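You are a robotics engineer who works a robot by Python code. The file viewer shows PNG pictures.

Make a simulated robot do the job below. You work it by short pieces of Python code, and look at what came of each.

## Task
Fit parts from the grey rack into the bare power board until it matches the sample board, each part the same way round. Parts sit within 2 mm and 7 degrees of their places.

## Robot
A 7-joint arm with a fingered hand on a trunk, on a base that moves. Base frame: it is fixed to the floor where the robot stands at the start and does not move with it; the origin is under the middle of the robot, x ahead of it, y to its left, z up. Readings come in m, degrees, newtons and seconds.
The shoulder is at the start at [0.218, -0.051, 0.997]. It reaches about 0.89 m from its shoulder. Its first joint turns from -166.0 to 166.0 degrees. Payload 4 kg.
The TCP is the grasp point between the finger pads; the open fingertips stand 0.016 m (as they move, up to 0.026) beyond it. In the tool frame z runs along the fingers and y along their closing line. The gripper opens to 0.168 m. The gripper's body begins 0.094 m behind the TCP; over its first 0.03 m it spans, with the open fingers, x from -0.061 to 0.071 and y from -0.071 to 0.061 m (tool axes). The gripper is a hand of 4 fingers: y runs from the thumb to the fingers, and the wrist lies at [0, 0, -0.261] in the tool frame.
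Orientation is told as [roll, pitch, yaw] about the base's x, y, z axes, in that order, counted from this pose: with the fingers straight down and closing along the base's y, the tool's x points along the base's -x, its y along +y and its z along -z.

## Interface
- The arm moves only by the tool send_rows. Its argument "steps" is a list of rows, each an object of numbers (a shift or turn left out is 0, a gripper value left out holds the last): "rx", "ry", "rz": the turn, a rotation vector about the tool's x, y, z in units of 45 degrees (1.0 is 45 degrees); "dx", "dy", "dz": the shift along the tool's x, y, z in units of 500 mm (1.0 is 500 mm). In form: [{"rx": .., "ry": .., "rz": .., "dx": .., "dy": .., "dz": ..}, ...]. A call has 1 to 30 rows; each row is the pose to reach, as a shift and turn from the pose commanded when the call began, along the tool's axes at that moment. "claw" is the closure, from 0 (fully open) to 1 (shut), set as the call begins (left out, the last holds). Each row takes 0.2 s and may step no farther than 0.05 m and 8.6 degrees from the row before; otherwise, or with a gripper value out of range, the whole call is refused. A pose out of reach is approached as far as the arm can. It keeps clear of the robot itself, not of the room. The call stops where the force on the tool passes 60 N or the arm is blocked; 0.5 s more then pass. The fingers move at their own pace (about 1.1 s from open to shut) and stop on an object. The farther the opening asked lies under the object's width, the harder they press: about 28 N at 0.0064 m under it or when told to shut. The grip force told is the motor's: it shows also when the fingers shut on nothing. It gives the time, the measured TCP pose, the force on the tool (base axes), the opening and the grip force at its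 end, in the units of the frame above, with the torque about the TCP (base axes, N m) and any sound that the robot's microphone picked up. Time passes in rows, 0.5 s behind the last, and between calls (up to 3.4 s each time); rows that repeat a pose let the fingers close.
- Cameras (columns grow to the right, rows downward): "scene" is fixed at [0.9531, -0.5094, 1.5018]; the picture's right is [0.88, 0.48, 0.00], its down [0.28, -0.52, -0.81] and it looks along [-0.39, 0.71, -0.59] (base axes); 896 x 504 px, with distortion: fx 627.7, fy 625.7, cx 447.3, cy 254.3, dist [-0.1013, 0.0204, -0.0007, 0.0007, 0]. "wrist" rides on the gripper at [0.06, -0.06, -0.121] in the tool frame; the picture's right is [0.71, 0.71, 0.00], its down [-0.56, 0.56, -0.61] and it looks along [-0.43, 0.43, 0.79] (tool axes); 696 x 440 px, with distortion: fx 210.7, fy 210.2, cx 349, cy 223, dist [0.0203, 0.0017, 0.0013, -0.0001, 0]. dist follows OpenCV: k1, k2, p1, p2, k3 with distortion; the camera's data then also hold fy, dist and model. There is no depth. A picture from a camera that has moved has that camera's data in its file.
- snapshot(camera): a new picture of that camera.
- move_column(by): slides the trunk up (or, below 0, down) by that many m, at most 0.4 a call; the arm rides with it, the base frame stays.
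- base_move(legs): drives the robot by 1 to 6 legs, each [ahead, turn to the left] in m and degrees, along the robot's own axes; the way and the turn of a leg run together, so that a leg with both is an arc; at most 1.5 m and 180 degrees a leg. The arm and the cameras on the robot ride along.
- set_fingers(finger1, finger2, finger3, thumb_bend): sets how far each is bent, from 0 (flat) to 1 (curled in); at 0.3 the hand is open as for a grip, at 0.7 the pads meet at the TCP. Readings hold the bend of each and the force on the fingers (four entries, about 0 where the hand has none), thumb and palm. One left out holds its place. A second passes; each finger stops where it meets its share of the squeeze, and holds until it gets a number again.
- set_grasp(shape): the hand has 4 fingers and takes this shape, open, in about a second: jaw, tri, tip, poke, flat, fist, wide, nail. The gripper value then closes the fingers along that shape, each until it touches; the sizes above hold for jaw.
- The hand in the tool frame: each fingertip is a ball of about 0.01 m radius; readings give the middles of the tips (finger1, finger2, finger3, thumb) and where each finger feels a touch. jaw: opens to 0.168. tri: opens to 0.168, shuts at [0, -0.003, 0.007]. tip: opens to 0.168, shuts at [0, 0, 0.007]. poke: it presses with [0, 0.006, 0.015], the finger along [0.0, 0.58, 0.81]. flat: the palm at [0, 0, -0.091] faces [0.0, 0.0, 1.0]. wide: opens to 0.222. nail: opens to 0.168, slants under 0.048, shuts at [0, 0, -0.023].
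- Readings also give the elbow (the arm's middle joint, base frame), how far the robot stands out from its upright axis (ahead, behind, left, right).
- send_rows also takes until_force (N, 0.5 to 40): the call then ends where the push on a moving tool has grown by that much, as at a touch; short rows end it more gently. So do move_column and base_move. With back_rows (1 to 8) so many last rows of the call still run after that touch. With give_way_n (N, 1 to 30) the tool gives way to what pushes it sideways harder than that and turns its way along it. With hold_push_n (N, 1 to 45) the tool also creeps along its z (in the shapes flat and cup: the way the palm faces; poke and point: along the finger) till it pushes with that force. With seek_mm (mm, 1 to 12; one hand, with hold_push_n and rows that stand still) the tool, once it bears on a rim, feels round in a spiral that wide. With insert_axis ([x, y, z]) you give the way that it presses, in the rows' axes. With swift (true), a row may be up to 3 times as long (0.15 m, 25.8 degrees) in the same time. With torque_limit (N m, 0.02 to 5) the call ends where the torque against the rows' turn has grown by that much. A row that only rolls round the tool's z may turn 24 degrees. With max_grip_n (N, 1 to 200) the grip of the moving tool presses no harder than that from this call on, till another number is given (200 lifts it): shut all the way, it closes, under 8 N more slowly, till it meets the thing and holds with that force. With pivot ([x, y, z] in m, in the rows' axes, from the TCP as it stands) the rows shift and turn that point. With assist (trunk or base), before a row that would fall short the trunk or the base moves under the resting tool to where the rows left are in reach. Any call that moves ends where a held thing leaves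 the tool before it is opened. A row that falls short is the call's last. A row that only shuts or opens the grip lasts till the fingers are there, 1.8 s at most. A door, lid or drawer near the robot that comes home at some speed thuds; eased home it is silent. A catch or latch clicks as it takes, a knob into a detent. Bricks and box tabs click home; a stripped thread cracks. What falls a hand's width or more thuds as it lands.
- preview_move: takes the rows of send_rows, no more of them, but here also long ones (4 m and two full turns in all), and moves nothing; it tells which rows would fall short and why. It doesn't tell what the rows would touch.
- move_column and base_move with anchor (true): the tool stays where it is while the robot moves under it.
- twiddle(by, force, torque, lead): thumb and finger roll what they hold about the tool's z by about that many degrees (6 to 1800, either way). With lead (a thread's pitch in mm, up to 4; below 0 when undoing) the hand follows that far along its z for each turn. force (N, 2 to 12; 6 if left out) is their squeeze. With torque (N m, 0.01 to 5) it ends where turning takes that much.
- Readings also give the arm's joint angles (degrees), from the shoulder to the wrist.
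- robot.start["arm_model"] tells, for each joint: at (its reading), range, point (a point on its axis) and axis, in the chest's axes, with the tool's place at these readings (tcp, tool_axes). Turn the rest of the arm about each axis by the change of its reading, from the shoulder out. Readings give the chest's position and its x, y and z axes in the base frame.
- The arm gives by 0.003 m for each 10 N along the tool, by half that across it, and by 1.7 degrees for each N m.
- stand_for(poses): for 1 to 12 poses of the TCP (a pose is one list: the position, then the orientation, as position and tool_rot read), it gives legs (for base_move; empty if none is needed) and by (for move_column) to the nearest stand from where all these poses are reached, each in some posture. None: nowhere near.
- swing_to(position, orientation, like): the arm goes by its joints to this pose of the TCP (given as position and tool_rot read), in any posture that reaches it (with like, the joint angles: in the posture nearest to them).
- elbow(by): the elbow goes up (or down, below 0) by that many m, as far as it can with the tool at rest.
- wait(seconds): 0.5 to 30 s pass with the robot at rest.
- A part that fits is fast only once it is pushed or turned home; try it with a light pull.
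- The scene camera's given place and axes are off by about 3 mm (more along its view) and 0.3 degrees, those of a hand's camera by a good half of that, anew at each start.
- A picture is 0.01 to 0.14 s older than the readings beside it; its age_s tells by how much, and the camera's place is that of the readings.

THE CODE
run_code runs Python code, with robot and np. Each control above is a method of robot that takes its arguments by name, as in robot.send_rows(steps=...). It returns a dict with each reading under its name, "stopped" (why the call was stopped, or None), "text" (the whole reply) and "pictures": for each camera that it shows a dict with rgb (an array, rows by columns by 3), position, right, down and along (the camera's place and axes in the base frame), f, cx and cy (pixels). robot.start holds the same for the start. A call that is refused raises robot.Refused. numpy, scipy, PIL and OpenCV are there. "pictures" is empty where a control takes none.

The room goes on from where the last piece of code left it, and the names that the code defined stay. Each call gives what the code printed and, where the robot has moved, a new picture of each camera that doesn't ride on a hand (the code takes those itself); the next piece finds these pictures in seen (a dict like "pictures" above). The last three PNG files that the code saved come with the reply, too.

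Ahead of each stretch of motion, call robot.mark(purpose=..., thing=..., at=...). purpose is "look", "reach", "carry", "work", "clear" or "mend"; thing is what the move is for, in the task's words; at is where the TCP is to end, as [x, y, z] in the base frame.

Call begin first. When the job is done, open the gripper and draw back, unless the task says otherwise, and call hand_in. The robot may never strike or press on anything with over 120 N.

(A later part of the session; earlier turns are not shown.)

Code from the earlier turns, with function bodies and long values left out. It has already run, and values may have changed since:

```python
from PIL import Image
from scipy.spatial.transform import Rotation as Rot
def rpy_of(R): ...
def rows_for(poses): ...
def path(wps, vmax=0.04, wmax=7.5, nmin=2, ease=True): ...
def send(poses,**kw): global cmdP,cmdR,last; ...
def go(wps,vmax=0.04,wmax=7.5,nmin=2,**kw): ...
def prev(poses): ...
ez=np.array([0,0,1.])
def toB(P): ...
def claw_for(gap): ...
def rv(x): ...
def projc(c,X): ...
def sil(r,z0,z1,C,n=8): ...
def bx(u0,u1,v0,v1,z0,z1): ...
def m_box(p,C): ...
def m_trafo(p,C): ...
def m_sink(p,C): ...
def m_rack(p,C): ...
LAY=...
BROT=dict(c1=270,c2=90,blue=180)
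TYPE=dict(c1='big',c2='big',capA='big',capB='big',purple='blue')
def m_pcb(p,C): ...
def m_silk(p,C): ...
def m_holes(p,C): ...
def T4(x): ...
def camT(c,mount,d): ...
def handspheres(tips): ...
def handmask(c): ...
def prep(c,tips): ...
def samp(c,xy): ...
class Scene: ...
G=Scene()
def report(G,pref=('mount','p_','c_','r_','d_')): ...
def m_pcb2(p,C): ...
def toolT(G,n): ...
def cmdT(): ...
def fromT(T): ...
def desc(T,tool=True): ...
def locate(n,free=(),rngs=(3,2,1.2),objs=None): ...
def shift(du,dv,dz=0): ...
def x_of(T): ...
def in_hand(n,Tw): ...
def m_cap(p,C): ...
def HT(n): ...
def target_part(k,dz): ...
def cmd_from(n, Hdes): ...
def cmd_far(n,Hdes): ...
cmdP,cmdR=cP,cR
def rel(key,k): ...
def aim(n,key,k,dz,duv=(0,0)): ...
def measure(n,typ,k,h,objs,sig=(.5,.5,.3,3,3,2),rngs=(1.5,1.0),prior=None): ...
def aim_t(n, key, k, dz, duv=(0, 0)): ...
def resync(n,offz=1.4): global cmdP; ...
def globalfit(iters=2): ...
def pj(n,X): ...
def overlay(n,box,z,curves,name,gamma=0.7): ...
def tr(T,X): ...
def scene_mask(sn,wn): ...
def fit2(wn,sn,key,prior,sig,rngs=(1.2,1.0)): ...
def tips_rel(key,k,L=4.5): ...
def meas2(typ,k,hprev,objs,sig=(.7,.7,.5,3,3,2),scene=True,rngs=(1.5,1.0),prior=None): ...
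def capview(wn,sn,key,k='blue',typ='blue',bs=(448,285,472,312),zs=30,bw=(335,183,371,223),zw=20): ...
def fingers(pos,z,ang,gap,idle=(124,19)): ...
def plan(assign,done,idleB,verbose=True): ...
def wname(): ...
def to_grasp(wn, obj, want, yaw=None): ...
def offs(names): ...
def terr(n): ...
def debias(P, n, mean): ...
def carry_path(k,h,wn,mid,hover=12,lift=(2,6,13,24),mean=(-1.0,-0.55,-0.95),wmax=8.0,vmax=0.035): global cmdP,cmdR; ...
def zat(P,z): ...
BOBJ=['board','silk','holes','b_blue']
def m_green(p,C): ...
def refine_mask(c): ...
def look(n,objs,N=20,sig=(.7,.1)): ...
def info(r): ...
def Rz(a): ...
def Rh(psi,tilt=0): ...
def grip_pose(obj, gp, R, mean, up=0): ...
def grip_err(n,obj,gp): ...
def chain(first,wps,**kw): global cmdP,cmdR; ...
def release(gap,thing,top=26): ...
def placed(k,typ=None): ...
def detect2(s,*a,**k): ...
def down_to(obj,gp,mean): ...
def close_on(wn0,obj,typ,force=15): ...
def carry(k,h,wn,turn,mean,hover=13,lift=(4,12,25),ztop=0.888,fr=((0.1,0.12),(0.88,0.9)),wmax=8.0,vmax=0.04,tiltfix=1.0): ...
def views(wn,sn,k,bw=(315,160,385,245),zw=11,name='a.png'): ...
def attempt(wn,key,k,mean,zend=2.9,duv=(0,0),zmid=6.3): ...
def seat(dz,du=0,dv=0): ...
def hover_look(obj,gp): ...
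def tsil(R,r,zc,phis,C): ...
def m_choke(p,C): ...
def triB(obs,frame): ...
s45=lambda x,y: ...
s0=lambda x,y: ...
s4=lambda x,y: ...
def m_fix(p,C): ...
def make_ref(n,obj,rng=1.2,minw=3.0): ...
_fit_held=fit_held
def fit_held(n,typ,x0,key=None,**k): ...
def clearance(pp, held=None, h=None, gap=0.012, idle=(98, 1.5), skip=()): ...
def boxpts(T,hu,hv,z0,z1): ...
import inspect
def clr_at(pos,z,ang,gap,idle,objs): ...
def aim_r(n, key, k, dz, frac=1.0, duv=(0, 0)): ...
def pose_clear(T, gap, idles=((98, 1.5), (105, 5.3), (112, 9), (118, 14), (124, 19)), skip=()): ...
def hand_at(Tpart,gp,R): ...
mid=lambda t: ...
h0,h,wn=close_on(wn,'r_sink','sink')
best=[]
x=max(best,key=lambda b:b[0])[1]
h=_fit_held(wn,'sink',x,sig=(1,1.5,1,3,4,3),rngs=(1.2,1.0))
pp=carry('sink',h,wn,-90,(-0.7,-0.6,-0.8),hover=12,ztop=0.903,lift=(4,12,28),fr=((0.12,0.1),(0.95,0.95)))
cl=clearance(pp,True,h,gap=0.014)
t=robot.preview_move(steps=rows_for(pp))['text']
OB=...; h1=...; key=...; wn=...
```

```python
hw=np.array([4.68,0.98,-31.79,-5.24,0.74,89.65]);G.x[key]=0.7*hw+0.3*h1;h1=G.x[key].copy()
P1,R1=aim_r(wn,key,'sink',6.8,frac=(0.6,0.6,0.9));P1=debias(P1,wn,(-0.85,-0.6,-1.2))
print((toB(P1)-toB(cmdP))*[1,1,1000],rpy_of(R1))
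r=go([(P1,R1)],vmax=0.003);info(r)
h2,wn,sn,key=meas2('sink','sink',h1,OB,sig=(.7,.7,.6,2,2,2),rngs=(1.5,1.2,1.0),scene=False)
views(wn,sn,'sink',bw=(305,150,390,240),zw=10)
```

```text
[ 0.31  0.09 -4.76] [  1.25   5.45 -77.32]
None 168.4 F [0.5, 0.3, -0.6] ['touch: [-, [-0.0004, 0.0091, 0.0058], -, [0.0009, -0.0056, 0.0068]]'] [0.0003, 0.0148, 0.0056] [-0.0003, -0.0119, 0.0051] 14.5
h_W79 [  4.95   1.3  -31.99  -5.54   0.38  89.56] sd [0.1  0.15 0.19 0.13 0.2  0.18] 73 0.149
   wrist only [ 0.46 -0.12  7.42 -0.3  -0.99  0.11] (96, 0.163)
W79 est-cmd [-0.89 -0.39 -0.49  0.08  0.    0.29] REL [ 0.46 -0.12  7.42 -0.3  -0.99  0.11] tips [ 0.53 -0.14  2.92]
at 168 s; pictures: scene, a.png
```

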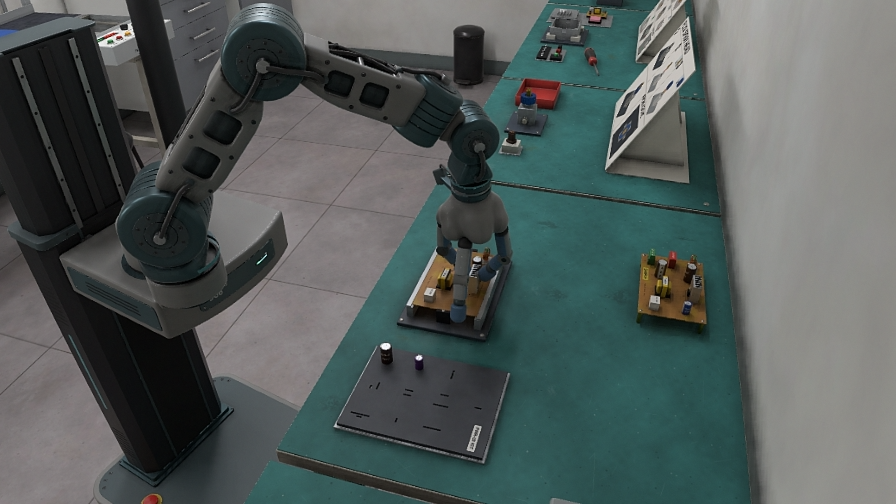

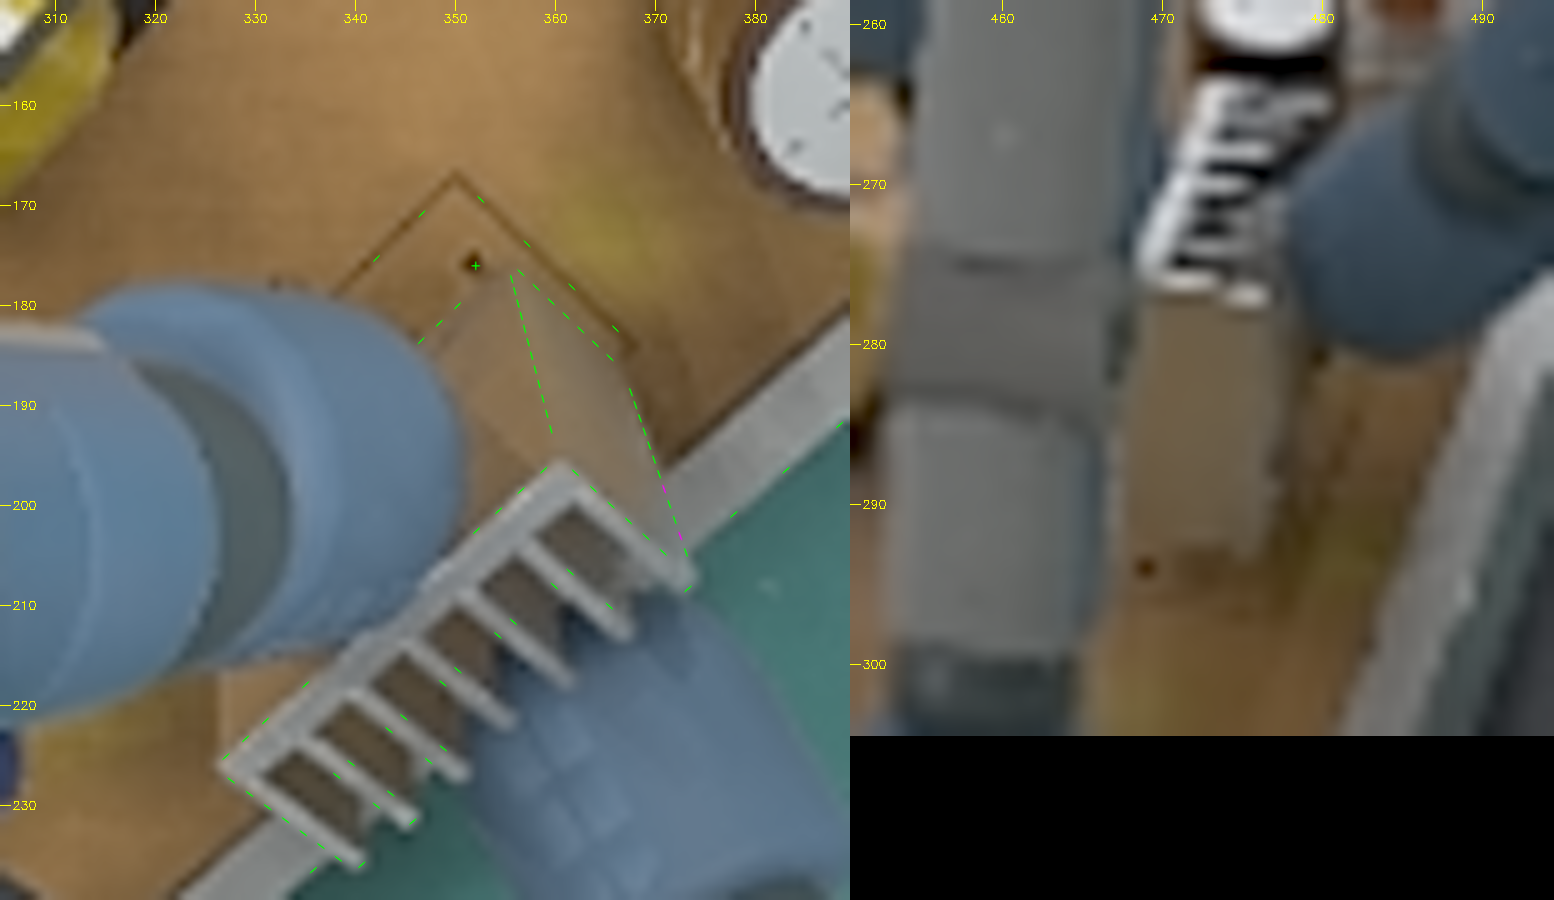

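```python
G.x[key]=0.5*h2+0.5*h1;hs=G.x[key].copy();print(tips_rel(key,'sink'))
r=attempt(wn,key,'sink',(-0.87,-0.5,-0.7))
h3,wn,sn,key=meas2('sink','sink',hs,OB,sig=(.7,.7,.9,2,2,2),rngs=(1.8,1.2,1.0),scene=False)
views(wn,sn,'sink',bw=(305,150,390,240),zw=10)
```

```text
[ 0.42 -0.02  2.97]
shift [-0.43  0.13  0.21] [6.3, 4.6, 2.9, 2.9, 2.9]
None 169.5 F [-0.6, -0.2, -1.2] ['mean force: [-0.13, -0.16, -0.27]', 'touch: [-, [-0.001, 0.0085, 0.006], -, [0.001, -0.0063, 0.0061]]'] [0.0003, 0.0148, 0.0056] [-0.0003, -0.0119, 0.0051] 14.5
h_W80 [  4.21   0.42 -31.67  -4.76   0.04  89.24] sd [0.09 0.18 0.19 0.12 0.23 0.21] 74 0.122
   wrist only [-1.13  0.39  2.61  0.47 -1.39 -0.2 ] (95, 0.217)
W80 est-cmd [-1.2  -0.7  -1.3   0.17 -0.02  0.31] REL [-1.13  0.39  2.61  0.47 -1.39 -0.2 ] tips [-1.02  0.43 -1.89]
at 170 s; pictures: scene, a.png
```

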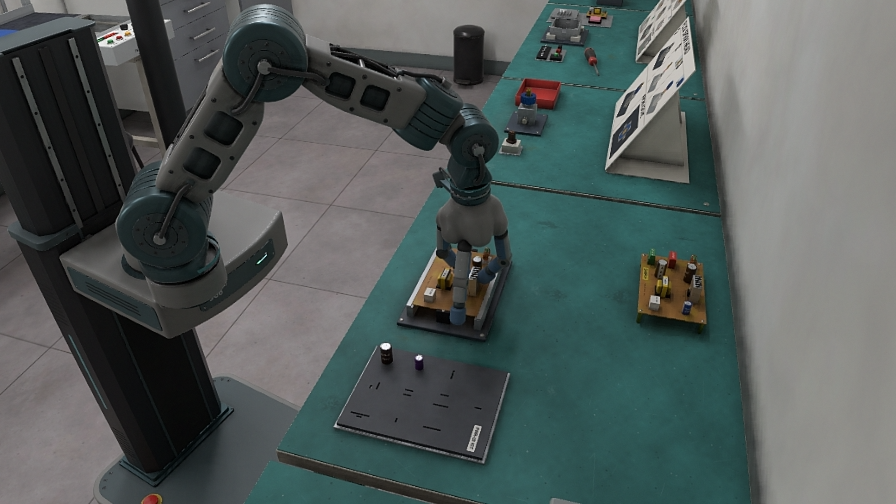

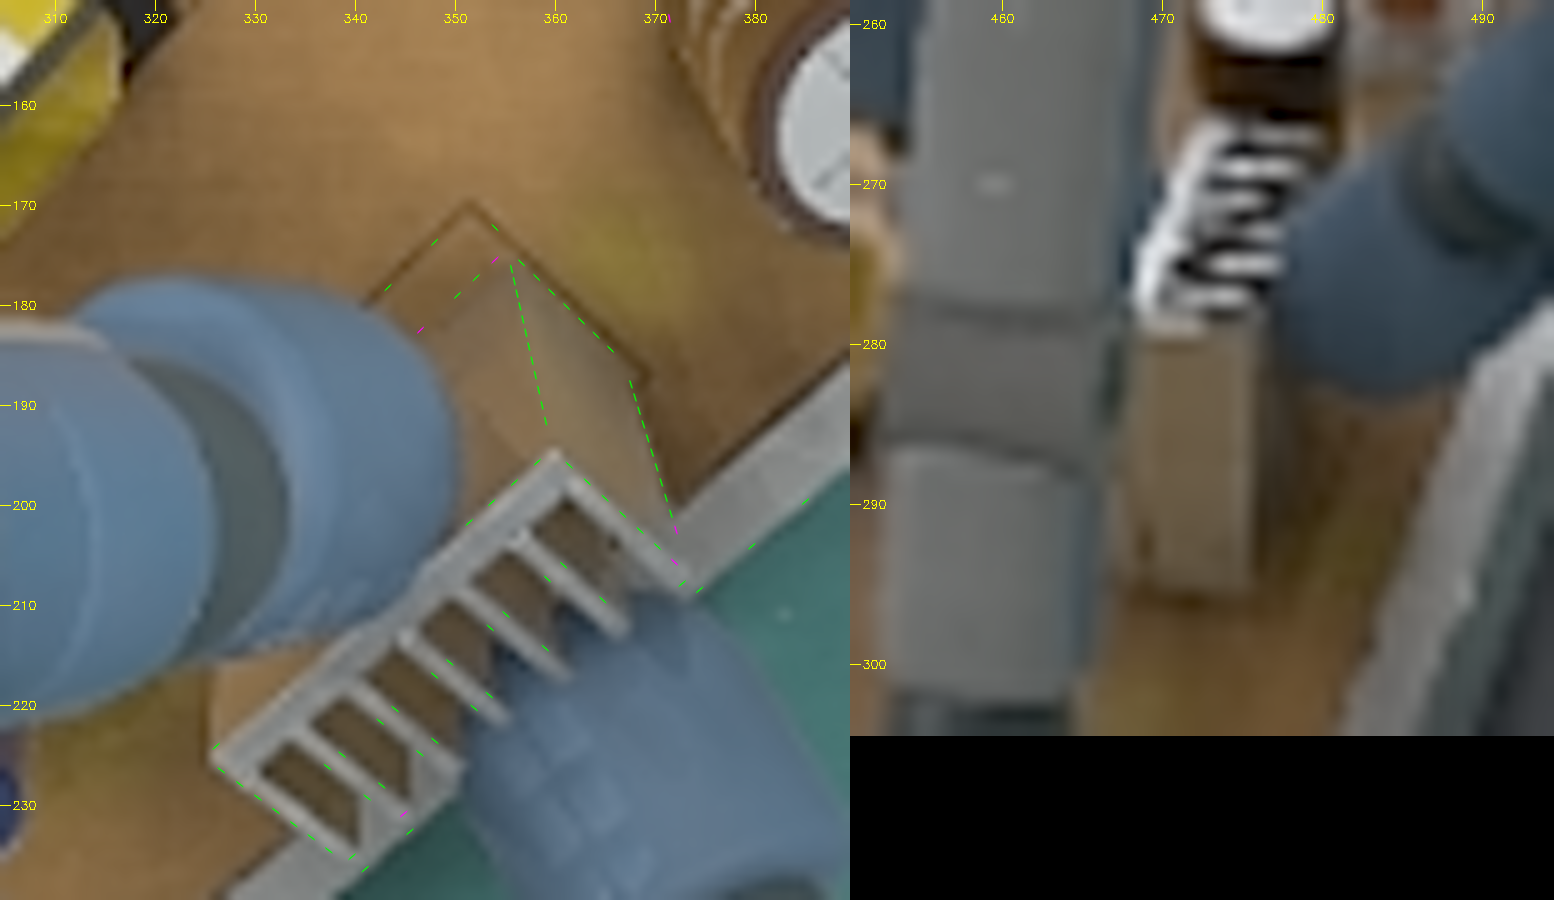

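```python
robot.mark(purpose='work',thing='heat sink',at=[float(a) for a in shift(0.3,0,-3.9)])
r=seat(3.9,0.3,0)
h4,wn,sn,key=meas2('sink','sink',h3,OB,sig=(.7,.7,.9,2,2,2),rngs=(1.8,1.2,1.0),scene=False)
views(wn,sn,'sink',bw=(305,150,390,240),zw=10)
print(pose_clear(HT(wn),30))
```

```text
None 170.4 F [-1.1, -0.4, 4.3] ['mean force: [-0.89, -0.42, 3.88]', 'touch: [-, [0.0004, 0.0081, 0.0059], -, [0.0, -0.0062, 0.0069]]'] [0.0003, 0.0148, 0.0056] [-0.0003, -0.0119, 0.0051] 14.9
h_W81 [  4.89   0.69 -31.88  -5.54   0.48  89.45] sd [0.09 0.14 0.19 0.12 0.18 0.2 ] 74 0.102
   wrist only [ 0.03  0.07  0.7  -0.29 -0.88  0.02] (91, 0.149)
W81 est-cmd [-0.57 -0.38  0.94  0.07  0.    0.3 ] REL [ 0.03  0.07  0.7  -0.29 -0.88  0.02] tips [ 0.1   0.05 -3.8 ]
({'b_trafo': 2.9, 'b_choke': 4.2, 'b_red': 22.5}, 842.6)
at 171 s; pictures: scene, a.png
```

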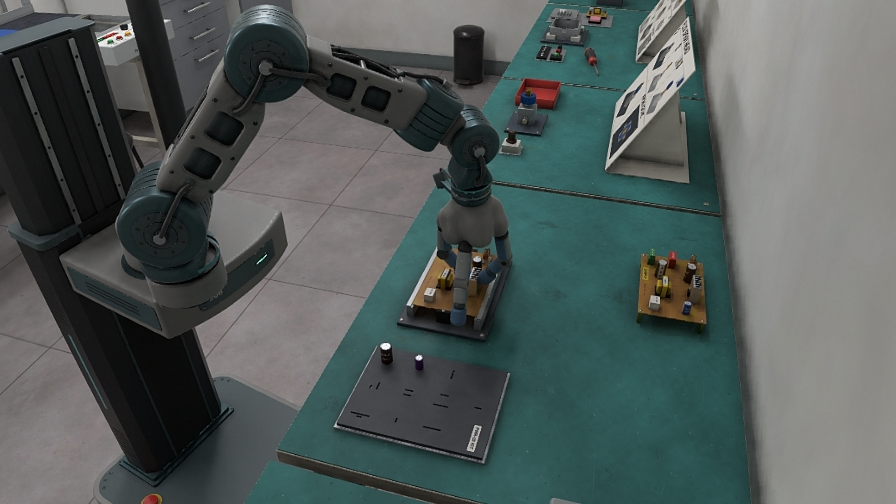

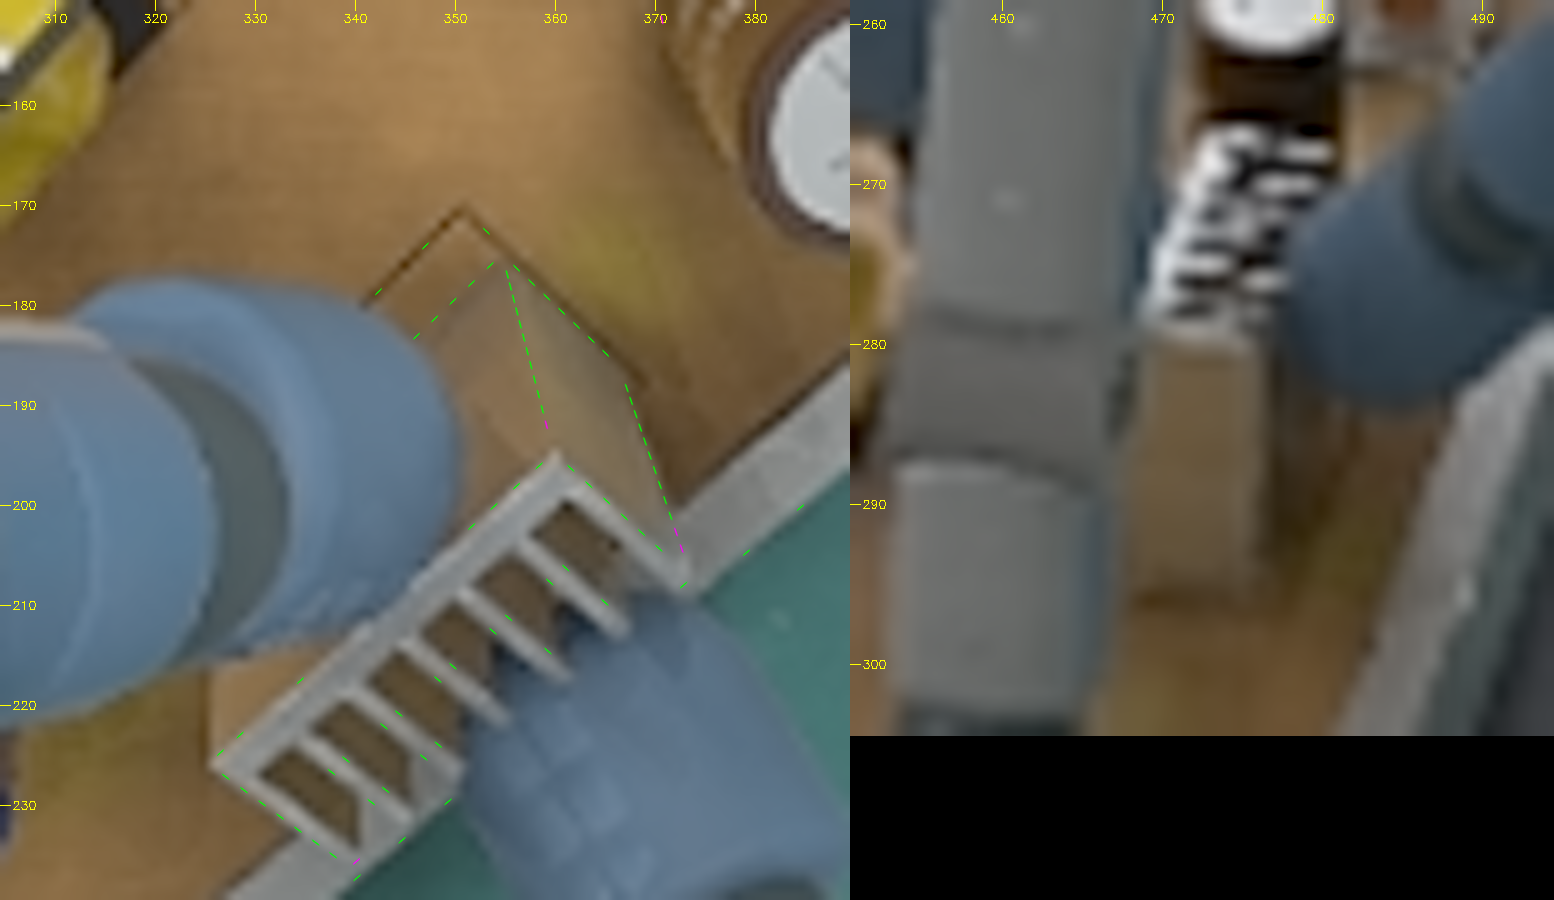

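```python
r=release(0.024,'heat sink',24)
placed('sink')
wn=wname();c=look(wn,BOBJ);print(wn,locate(wn,objs=[o for o in BOBJ if o!='board']))
Image.fromarray(G.draw(wn,(270,120,420,260),8,None)).save('a.png')
print(G.x['r_capA'],G.x['b_c2'],TYPE)
for psi in(-60,-50,-40,-30,-20,-10,0):
  for z in(22,):
    Tr=hand_at(G.pose('r_capA'),(0,0,z),Rh(psi,0));Tb=target_part('c1',0)@np.linalg.inv(G.pose('r_capA'))@Tr
    print(psi,z,'rack',pose_clear(Tr,32,skip=('r_capA',)),'board',pose_clear(Tb,26,skip=('r_capA',)))
```

```text
None 172.8 F [-0.5, 0.4, -0.6] [] [-0.0003, 0.0217, 0.006] [0.0005, -0.0221, 0.0063] 0.0
W82 (105, 0.144)
[-77.85  51.92   0.     0.     0.   178.  ] [28. 24.  0.  0.  0. 90.] {'c1': 'big', 'c2': 'big', 'capA': 'big', 'capB': 'big', 'purple': 'blue'}
-60 22 rack ({'r_purple': 14.4}, 824.2) board ({'b_green': -1.3, 'b_trafo': -1.2, 'b_c2': 22.2, 'b_choke': 8.5, 'b_red': 16.4, 'b_sink': 20.0}, 845.2)
-50 22 rack ({'r_purple': 18.7}, 824.2) board ({'b_green': 0.8, 'b_trafo': 2.7, 'b_c2': 17.3, 'b_choke': 6.3, 'b_red': 20.1, 'b_sink': 15.1}, 845.2)
-40 22 rack ({'r_purple': 23.2}, 824.2) board ({'b_green': 3.6, 'b_trafo': 7.0, 'b_c2': 12.1, 'b_choke': 14.1, 'b_red': 23.6, 'b_sink': 11.6}, 845.2)
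-30 22 rack ({}, 824.2) board ({'b_green': 7.0, 'b_trafo': 11.2, 'b_c2': 7.2, 'b_choke': 23.5, 'b_relay': 19.8, 'b_sink': 10.8}, 845.2)
-20 22 rack ({}, 824.2) board ({'b_green': 10.7, 'b_trafo': 15.3, 'b_c2': 3.0, 'b_red': 23.3, 'b_relay': 6.2, 'b_sink': 12.9}, 845.2)
-10 22 rack ({}, 824.2) board ({'b_green': 14.6, 'b_trafo': 19.3, 'b_c2': 0.2, 'b_red': 19.3, 'b_relay': -1.5, 'b_sink': 17.3}, 845.2)
0 22 rack ({}, 824.2) board ({'b_blue': 23.2, 'b_green': 18.5, 'b_trafo': 22.8, 'b_c2': -0.4, 'b_red': 15.2, 'b_relay': -0.4, 'b_sink': 22.7}, 845.2)
at 173 s; pictures: scene, a.png
```

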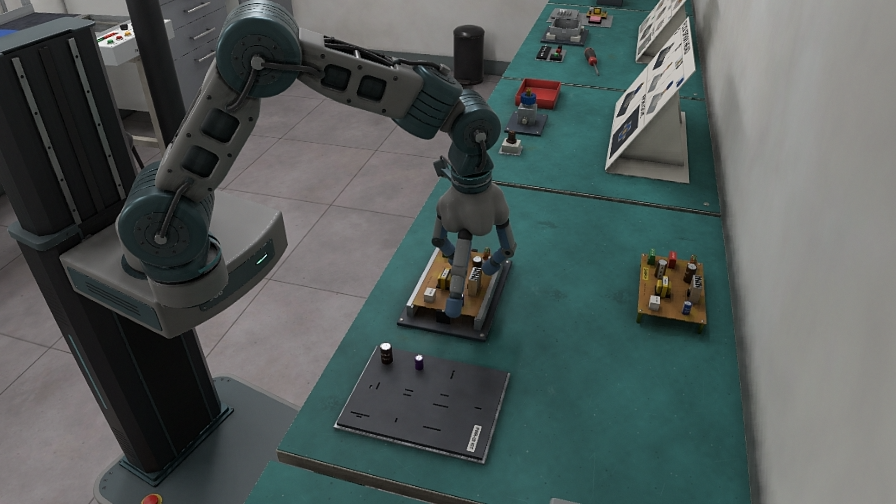

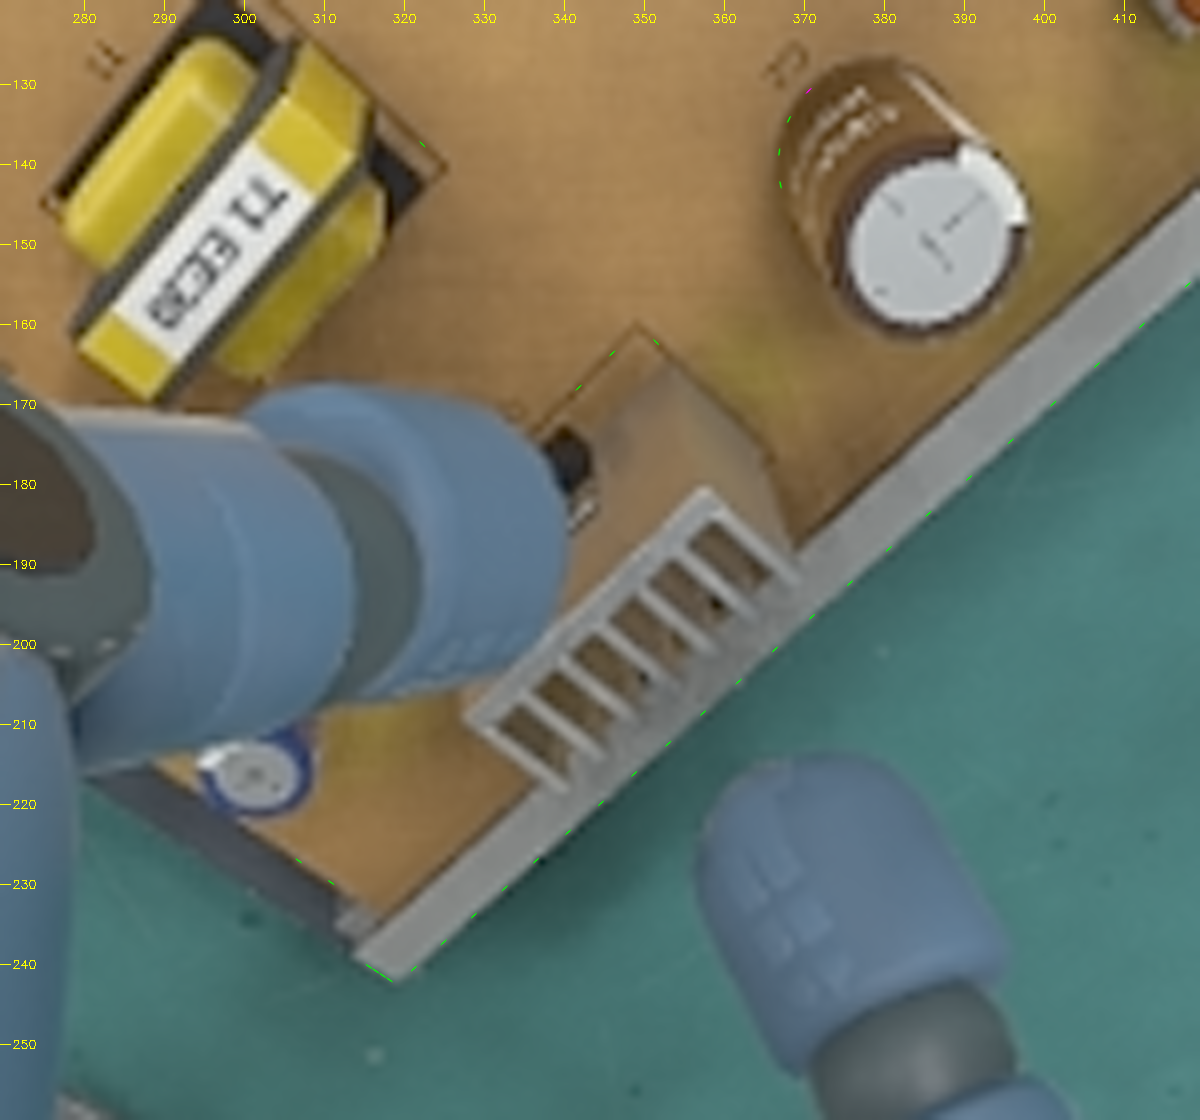

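```python
def check_b(n,k,rngs=(1.5,1.0)):
    key='b_'+k;x0=G.x[key].copy();G.useb=True;keep=G.obs;sg=G.sig[key].copy();G.sig[key]=np.array([1,1,1,2,2,3.])
    try:
        for rng in rngs:
            G.obs=[];G.detect(rng,names=n if isinstance(n,list) else [n]);G.obs=[o for o in G.obs if o['o']==key]
            G.solve([key],iters=3,k=2)
        print(key,G.x[key]-np.array([*LAY[k],0,0,0,BROT.get(k,0)]),'sd',G.sd[key],[(o['n'],len(o['i']),round(float(np.std(G.res(o))),2)) for o in G.obs])
    finally:
        G.useb=False;G.obs=keep;G.x[key]=x0;G.sig[key]=sg
for k in('sink','c2','trafo'):
    try: check_b(wn,k)
    except Exception as ex: print(k,ex)
GP=(0,0,22)
Rg=Rh(-31,0);Ph=grip_pose('r_capA',GP,Rg,(-0.7,-0.9,-0.7),24)
p0=cmdP.copy();R_=cmdR.copy();mid=lambda t:R_@rv(Rot.from_matrix(R_.T@Rg).as_rotvec(degrees=True)*t)
wps=[(zat(p0+(Ph-p0)*0.12,0.899),mid(0.1)),(zat(p0+(Ph-p0)*0.55,0.895),mid(0.55)),(zat(p0+(Ph-p0)*0.93,0.877),mid(0.95)),(Ph,Rg)]
pp=path(wps);cl=clearance(pp,None,None,0.032,(124,19));print(len(pp),toB(Ph),toB(p0),cl)
t=robot.preview_move(steps=rows_for(pp))['text'];print(t)
if min(cl.values())>6 and 'every row' in t:
    robot.mark(purpose='reach',thing='large capacitor',at=[float(a) for a in Ph-ez*0.024])
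    r=send(pp,claw=claw_for(0.032));info(r)
    wn=hover_look('r_capA',GP)
    Image.fromarray(G.draw(wn,(290,130,420,250),9,None)).save('a.png')
```

```text
b_sink [ 0.32 -0.06  0.18 -0.34 -0.44  0.27] sd [0.17 0.08 0.25 0.13 0.23 0.21] [('W82', 78, 0.23)]
b_c2 [-1.39 -0.23  1.26  1.08 -0.12 -0.39] sd [0.13 0.05 0.43 0.18 0.14 0.59] [('W82', 63, 0.3)]
b_trafo [-0.36 -0.1  -0.84 -0.12  0.1   0.06] sd [0.58 0.17 0.79 0.22 1.32 0.3 ] [('W82', 31, 0.1)]
10 [ -56.54 -190.75    0.87] [ 34.55 -13.96   0.89] {'r_capA': 13.2, 'r_purple': 37.3, 'b_blue': 29.0, 'b_green': 56.7, 'b_trafo': 23.1, 'b_c2': 40.8, 'b_choke': 53.9, 'b_red': 57.8, 'b_relay': 34.1, 'b_sink': 13.3}
every row is in reach
fingertips at the last pose, as now bent (base frame): [[0.435, 0.072, 0.877], [0.56, 0.054, 0.859], [0.67, -0.006, 0.878], [0.546, 0.012, 0.859]]
None 175.3 F [0.3, -0.6, -0.7] [] [0.0001, 0.0257, 0.0065] [0.0006, -0.0261, 0.0066] 0.0
W83 (184, 0.255) est-cmd [-1.24 -2.36 -1.53 -0.14 -0.1   0.1 ] [ -0.42   1.56 -23.17]
at 175 s; pictures: scene, a.png
```

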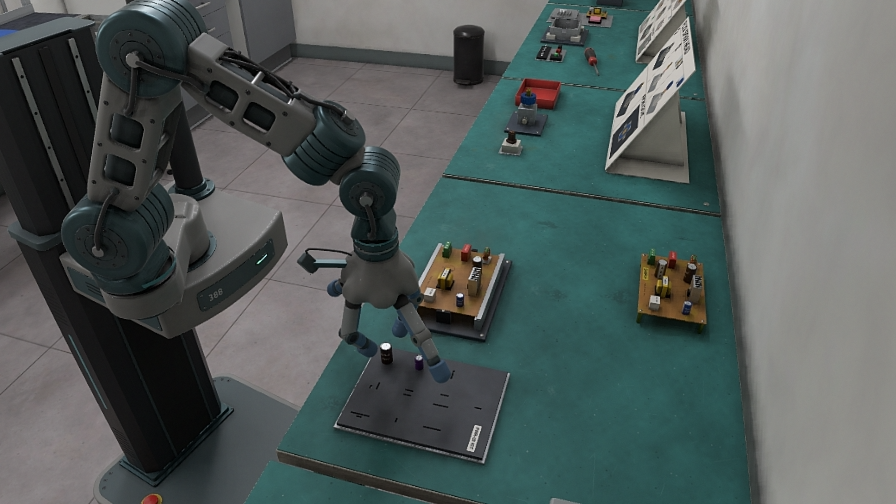

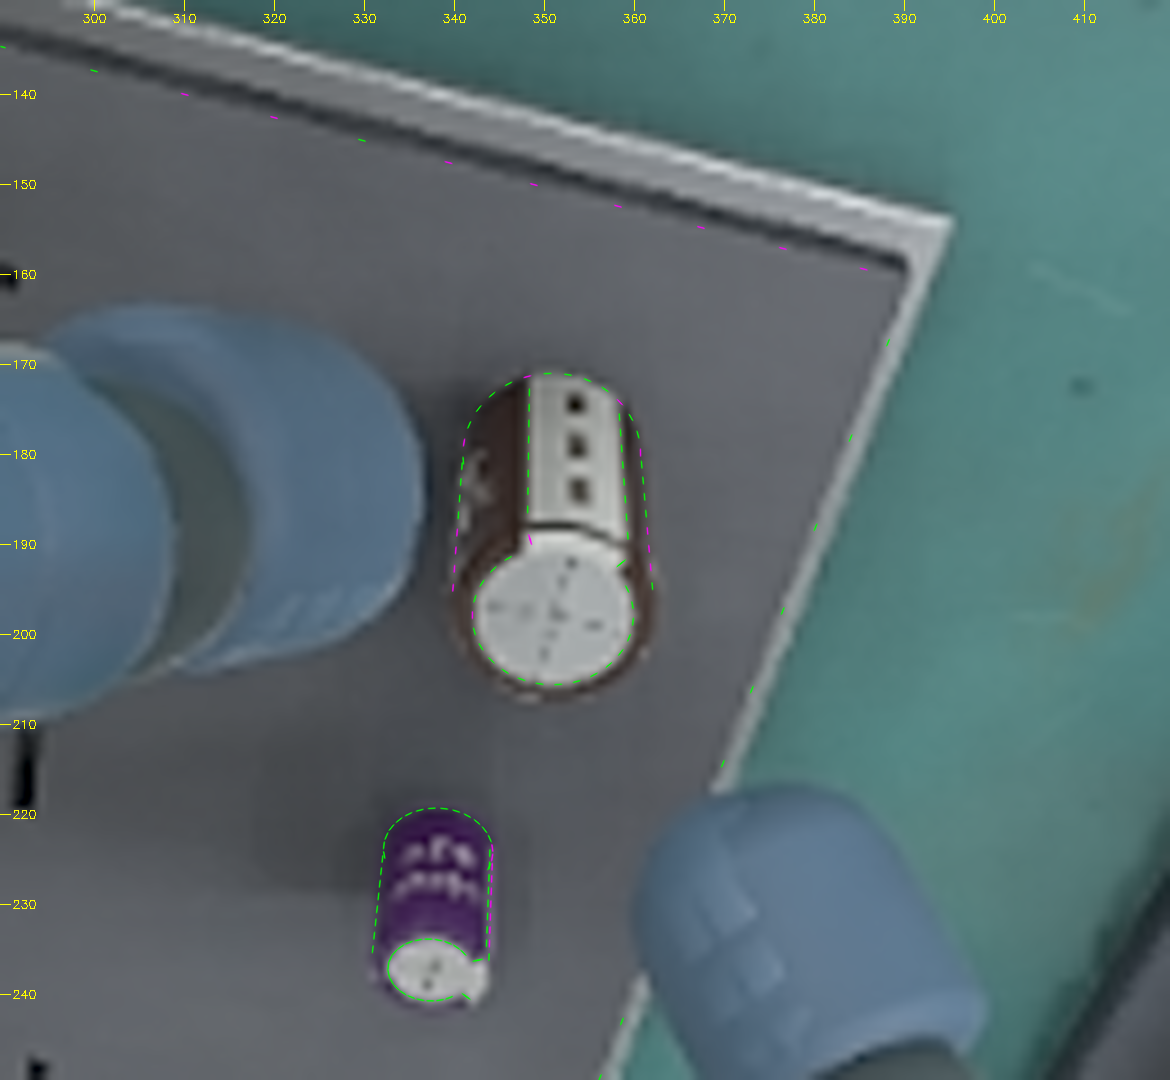

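```python
wn,e=down_to('r_capA',GP,(-0.9,-1.4,-1.0))
Image.fromarray(G.draw(wn,(300,160,400,260),10,None)).save('a.png')
```

```text
None 176.6 F [0.0, -0.5, -0.1] [] [0.0001, 0.0257, 0.0065] [0.0006, -0.0261, 0.0066] 0.1
W84 (173, 0.25) est-cmd [-1.17 -1.88 -1.27 -0.29 -0.09 -0.09] grip err [-0.03  0.59  0.27]
at 177 s; pictures: scene, a.png
```

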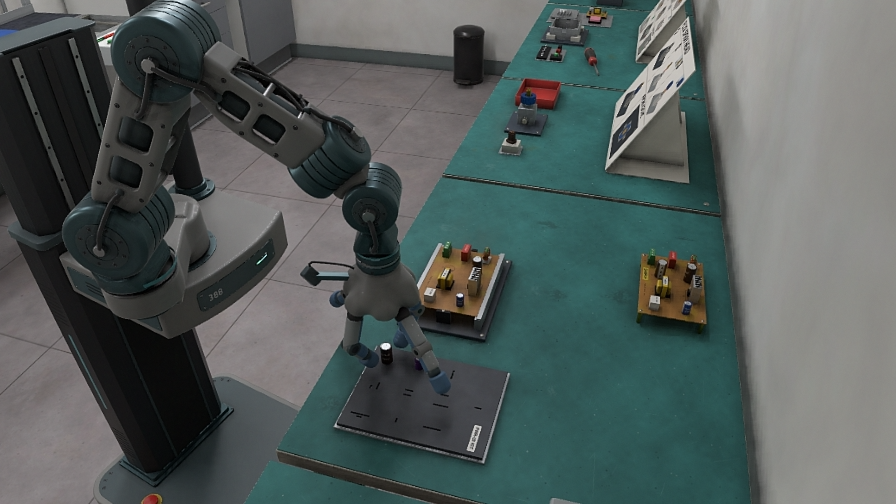

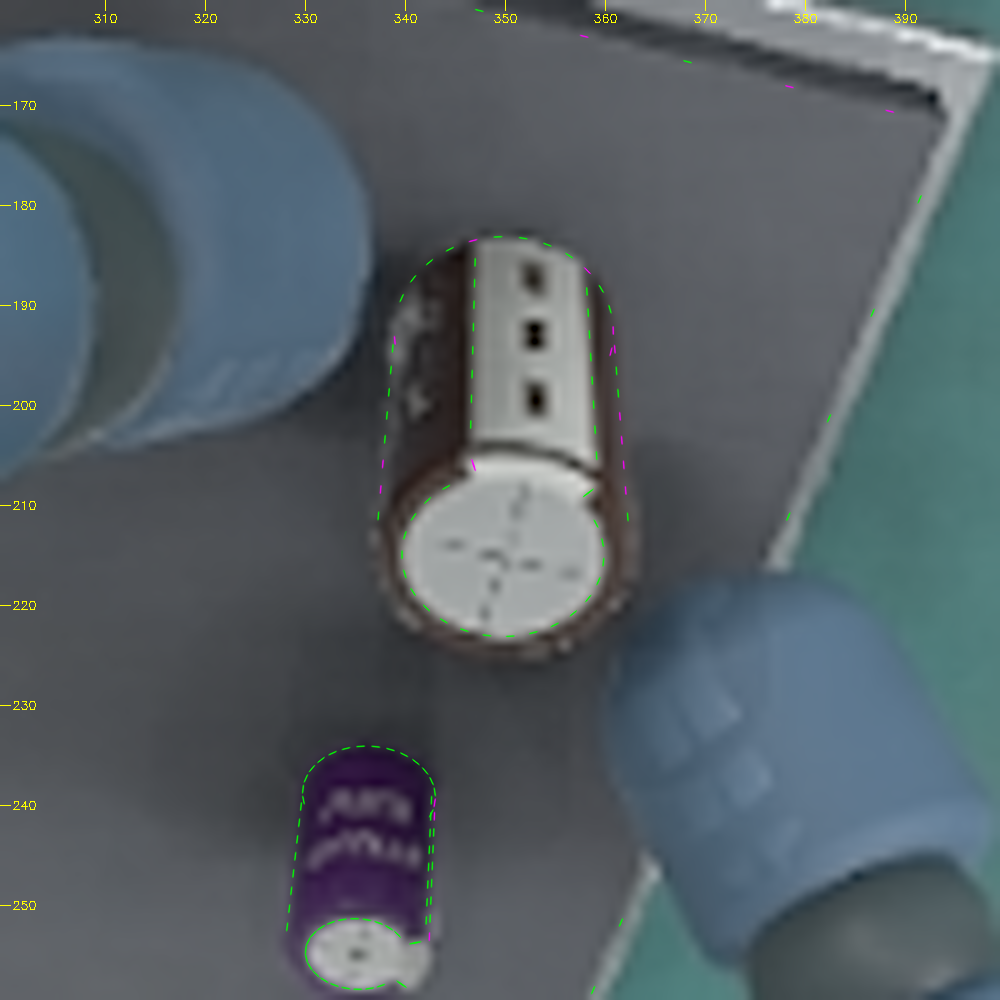

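```python
wn0=wn
h0,h,wn=close_on(wn,'r_capA','big')
Image.fromarray(G.draw(wn,(300,160,400,260),10,None)).save('a.png')
pp=carry('c1',h,wn,90,(-0.5,-1.7,-0.4),hover=12,ztop=0.903,lift=(4,14,32),fr=((0.08,0.08),(0.97,0.96)));print(clearance(pp,True,h,gap=0.0176));prev(pp)
```

```text
before [  -0.05    1.07  -27.73   -0.33   -0.17 -151.18]
None 178.3 F [-1.5, -0.7, -0.1] ['mean force: [-0.11, -0.19, 0.15]', 'touch: [-, [0.0, 0.0099, 0.0044], -, [-0.0002, -0.0064, 0.0049]]'] [0.0003, 0.0175, 0.0063] [0.0002, -0.0135, 0.0052] 15.2
[0.14, 0.67, 0.15, 0.66] [0.0, 12.9, 0.0, 0.0, 12.9, 0.0]
W85 (103, 0.221)
h_W85 [   0.85    1.4   -27.73    2.7    -0.87 -150.82] sd [0.12 0.18 0.25 0.25 0.29 0.67] 44 0.172
in rack [-1.1   0.12  0.34  3.   -0.71  0.29]
rest of turn [-2.68  0.81 -1.53]
17 [-18.07  30.36   0.87] [ 2.69  0.77 73.15]
{'r_purple': 28.6, 'b_blue': 42.4, 'b_green': 15.3, 'b_trafo': 14.0, 'b_c2': 13.5, 'b_choke': 25.9, 'b_red': 17.7, 'b_relay': 22.1, 'b_sink': 19.4}
every row is in reach
fingertips at the last pose, as now bent (base frame): [[0.51, 0.149, 0.879], [0.526, 0.262, 0.868], [0.575, 0.365, 0.876], [0.555, 0.253, 0.867]]
at 178 s; pictures: scene, a.png
```

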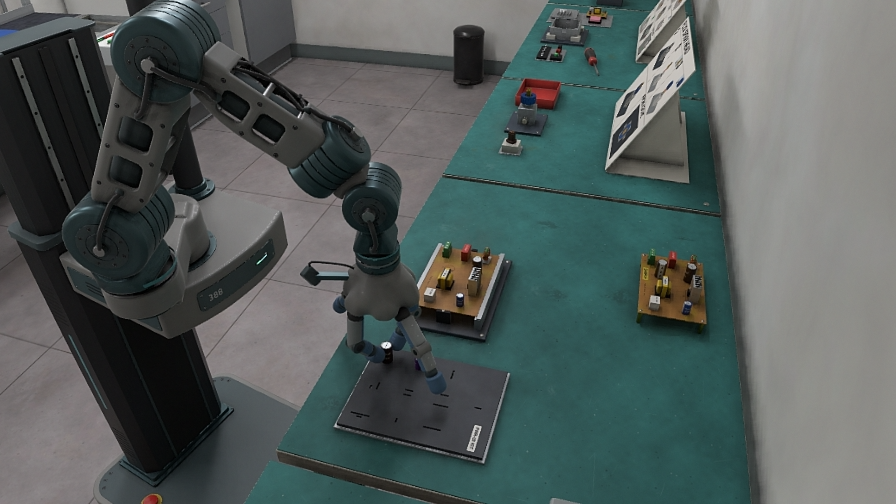

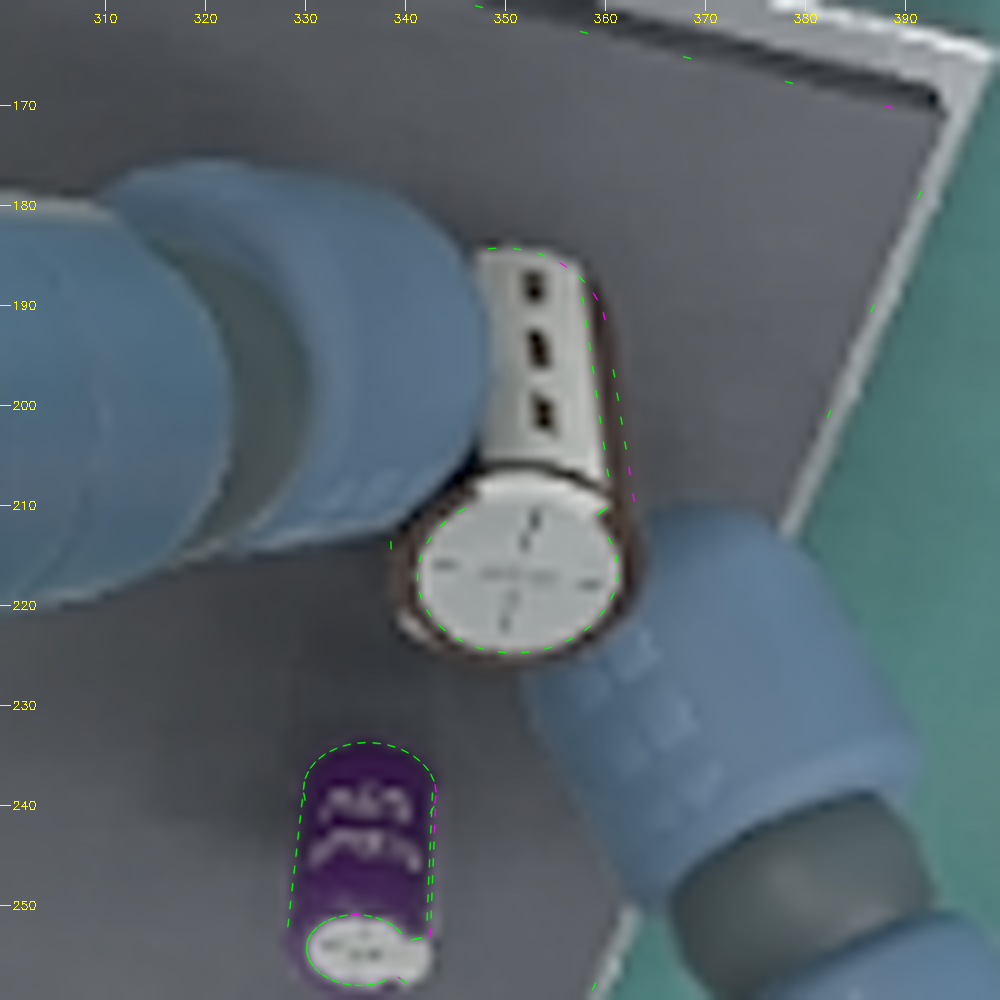

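```python
robot.mark(purpose='carry',thing='large capacitor',at=[float(a) for a in pp[-1][0]-ez*0.012])
r=send(pp);info(r)
OB=[o for o in BOBJ if o!='board']
h1,wn,sn,key=meas2('big','c1',h,OB,sig=(1,1,.6,3,3,2),rngs=(2.5,1.5,1.0),scene=True)
views(wn,sn,'c1',bw=(305,150,390,240),zw=10)
print(G.sd['c_'+wn])
```

```text
None 182.2 F [-0.6, 0.1, -0.3] ['touch: [-, [-0.0012, 0.0098, 0.0058], -, [0.0003, -0.0077, 0.0058]]'] [0.0003, 0.0175, 0.0063] [0.0002, -0.0135, 0.0052] 15.3
h_W86 [   0.45    1.97  -27.86    0.68   -0.87 -147.49] sd [0.14 0.18 0.36 0.17 0.29 0.5 ] 51 0.196
   wrist only [  0.03   0.54  12.52  -1.91  -0.12 -86.71] (64, 0.156)
h_W86 [   0.43    1.87  -27.68    0.78   -0.67 -147.33] sd [0.12 0.16 0.28 0.16 0.26 0.48] [('W86', 51, 0.23), ('S86', 34, 0.28)]
W86 est-cmd [ 0.2  -0.95  0.23 -0.19  0.21 -0.06] REL [  0.12   0.47  12.7   -1.8    0.08 -86.56] tips [-0.02  0.47  8.2 ]
Traceback (most recent call last):
  File "code122", line 6, in <module>
    print(G.sd['c_'+wn])
          ~~~~^^^^^^^^^
KeyError: 'c_W86'
at 182 s; pictures: scene, a.png
```

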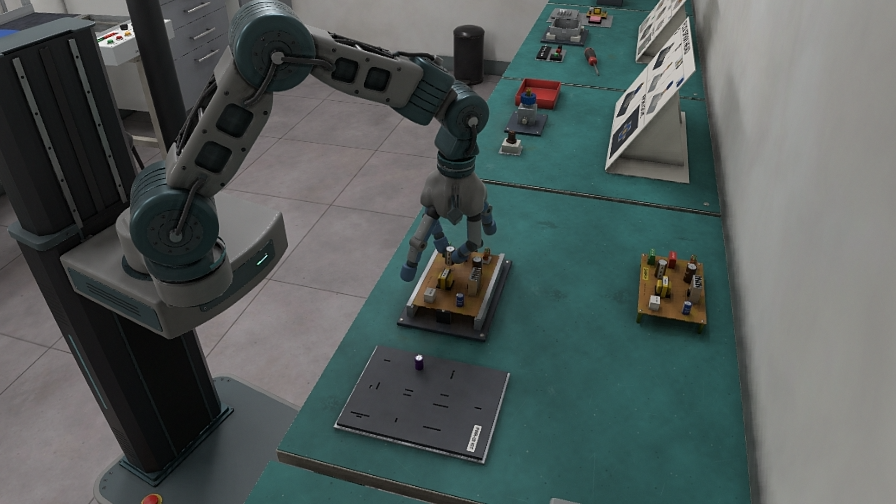

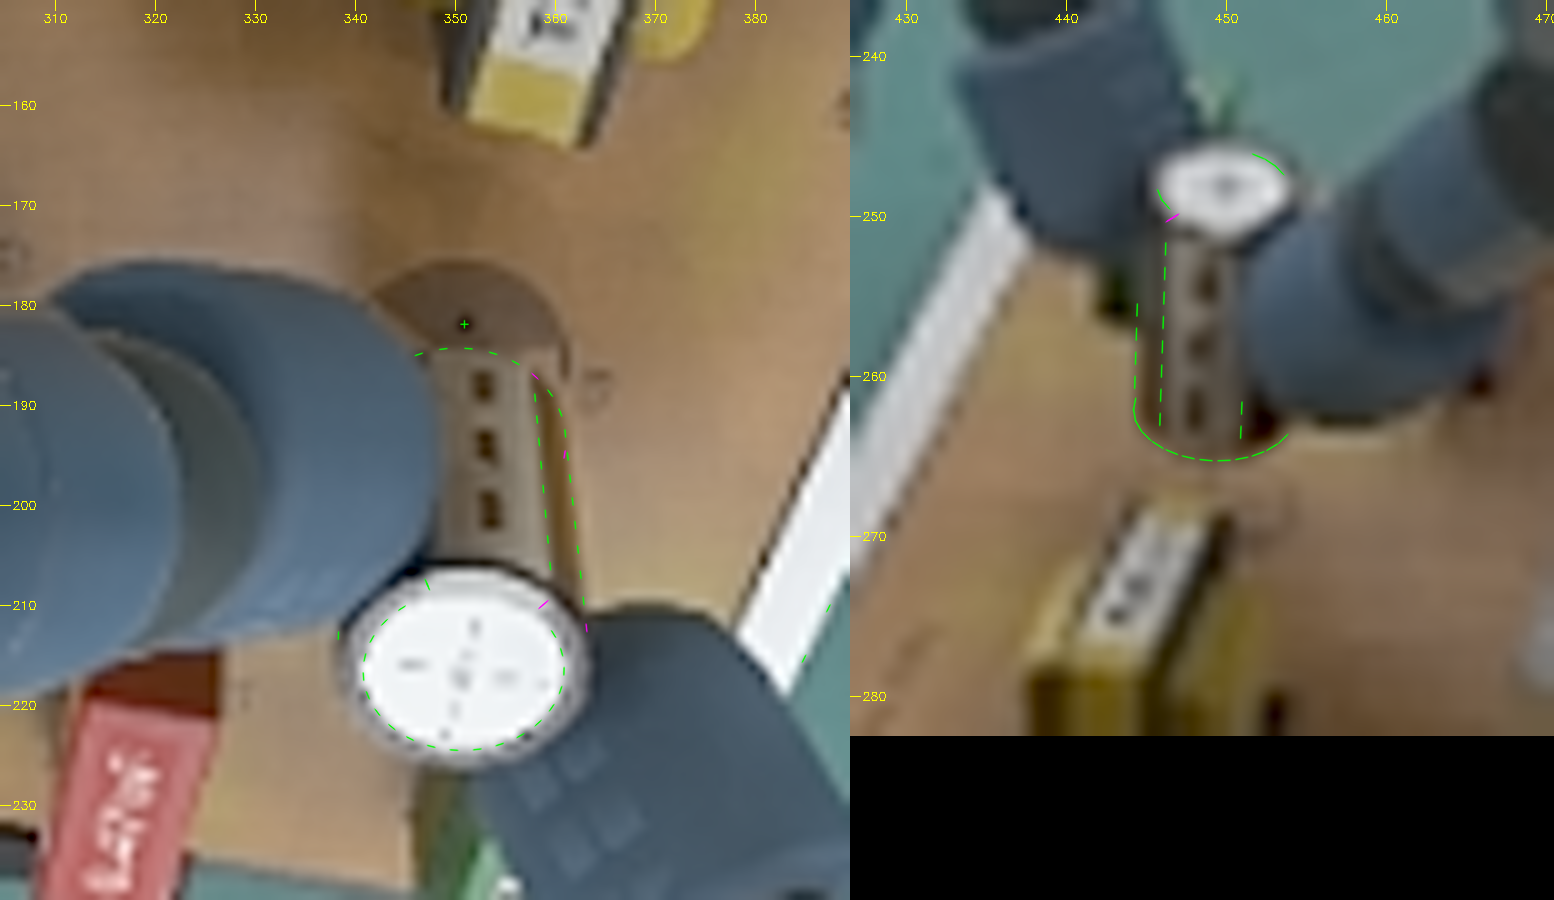

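```python
P1,R1=aim_r(wn,key,'c1',7.0,frac=(0.6,0.6,0.55));P1=debias(P1,wn,(-0.2,-1.25,-0.1))
print((toB(P1)-toB(cmdP))*[1,1,1000],rpy_of(R1))
r=go([(P1,R1)],vmax=0.003);info(r)
h2,wn,sn,key=meas2('big','c1',h1,OB,sig=(.7,.7,.6,2,2,2),rngs=(1.5,1.2,1.0),scene=True)
views(wn,sn,'c1',bw=(305,150,390,240),zw=10)
```

```text
[-0.25 -0.24 -5.33] [ 1.75  0.24 71.25]
None 183.4 F [-0.1, -0.8, 0.4] ['touch: [-, [-0.0002, 0.0101, 0.0054], -, [0.0001, -0.008, 0.0066]]'] [0.0004, 0.016, 0.0047] [0.0002, -0.0149, 0.0052] 15.1
h_W87 [   0.39    1.57  -27.45    0.57   -0.52 -147.42] sd [0.13 0.18 0.35 0.18 0.29 0.54] 50 0.139
   wrist only [ -0.37   0.01   6.19  -1.24   0.41 -88.17] (53, 0.087)
h_W87 [   0.25    1.37  -26.84    0.54    0.02 -146.6 ] sd [0.12 0.16 0.29 0.17 0.27 0.51] [('W87', 49, 0.23), ('S87', 31, 0.34)]
W87 est-cmd [-0.7  -1.14 -1.14  0.19  0.17  0.31] REL [ -0.26  -0.22   6.79  -1.25   0.97 -87.36] tips [-0.36 -0.15  2.29]
at 183 s; pictures: scene, a.png
```

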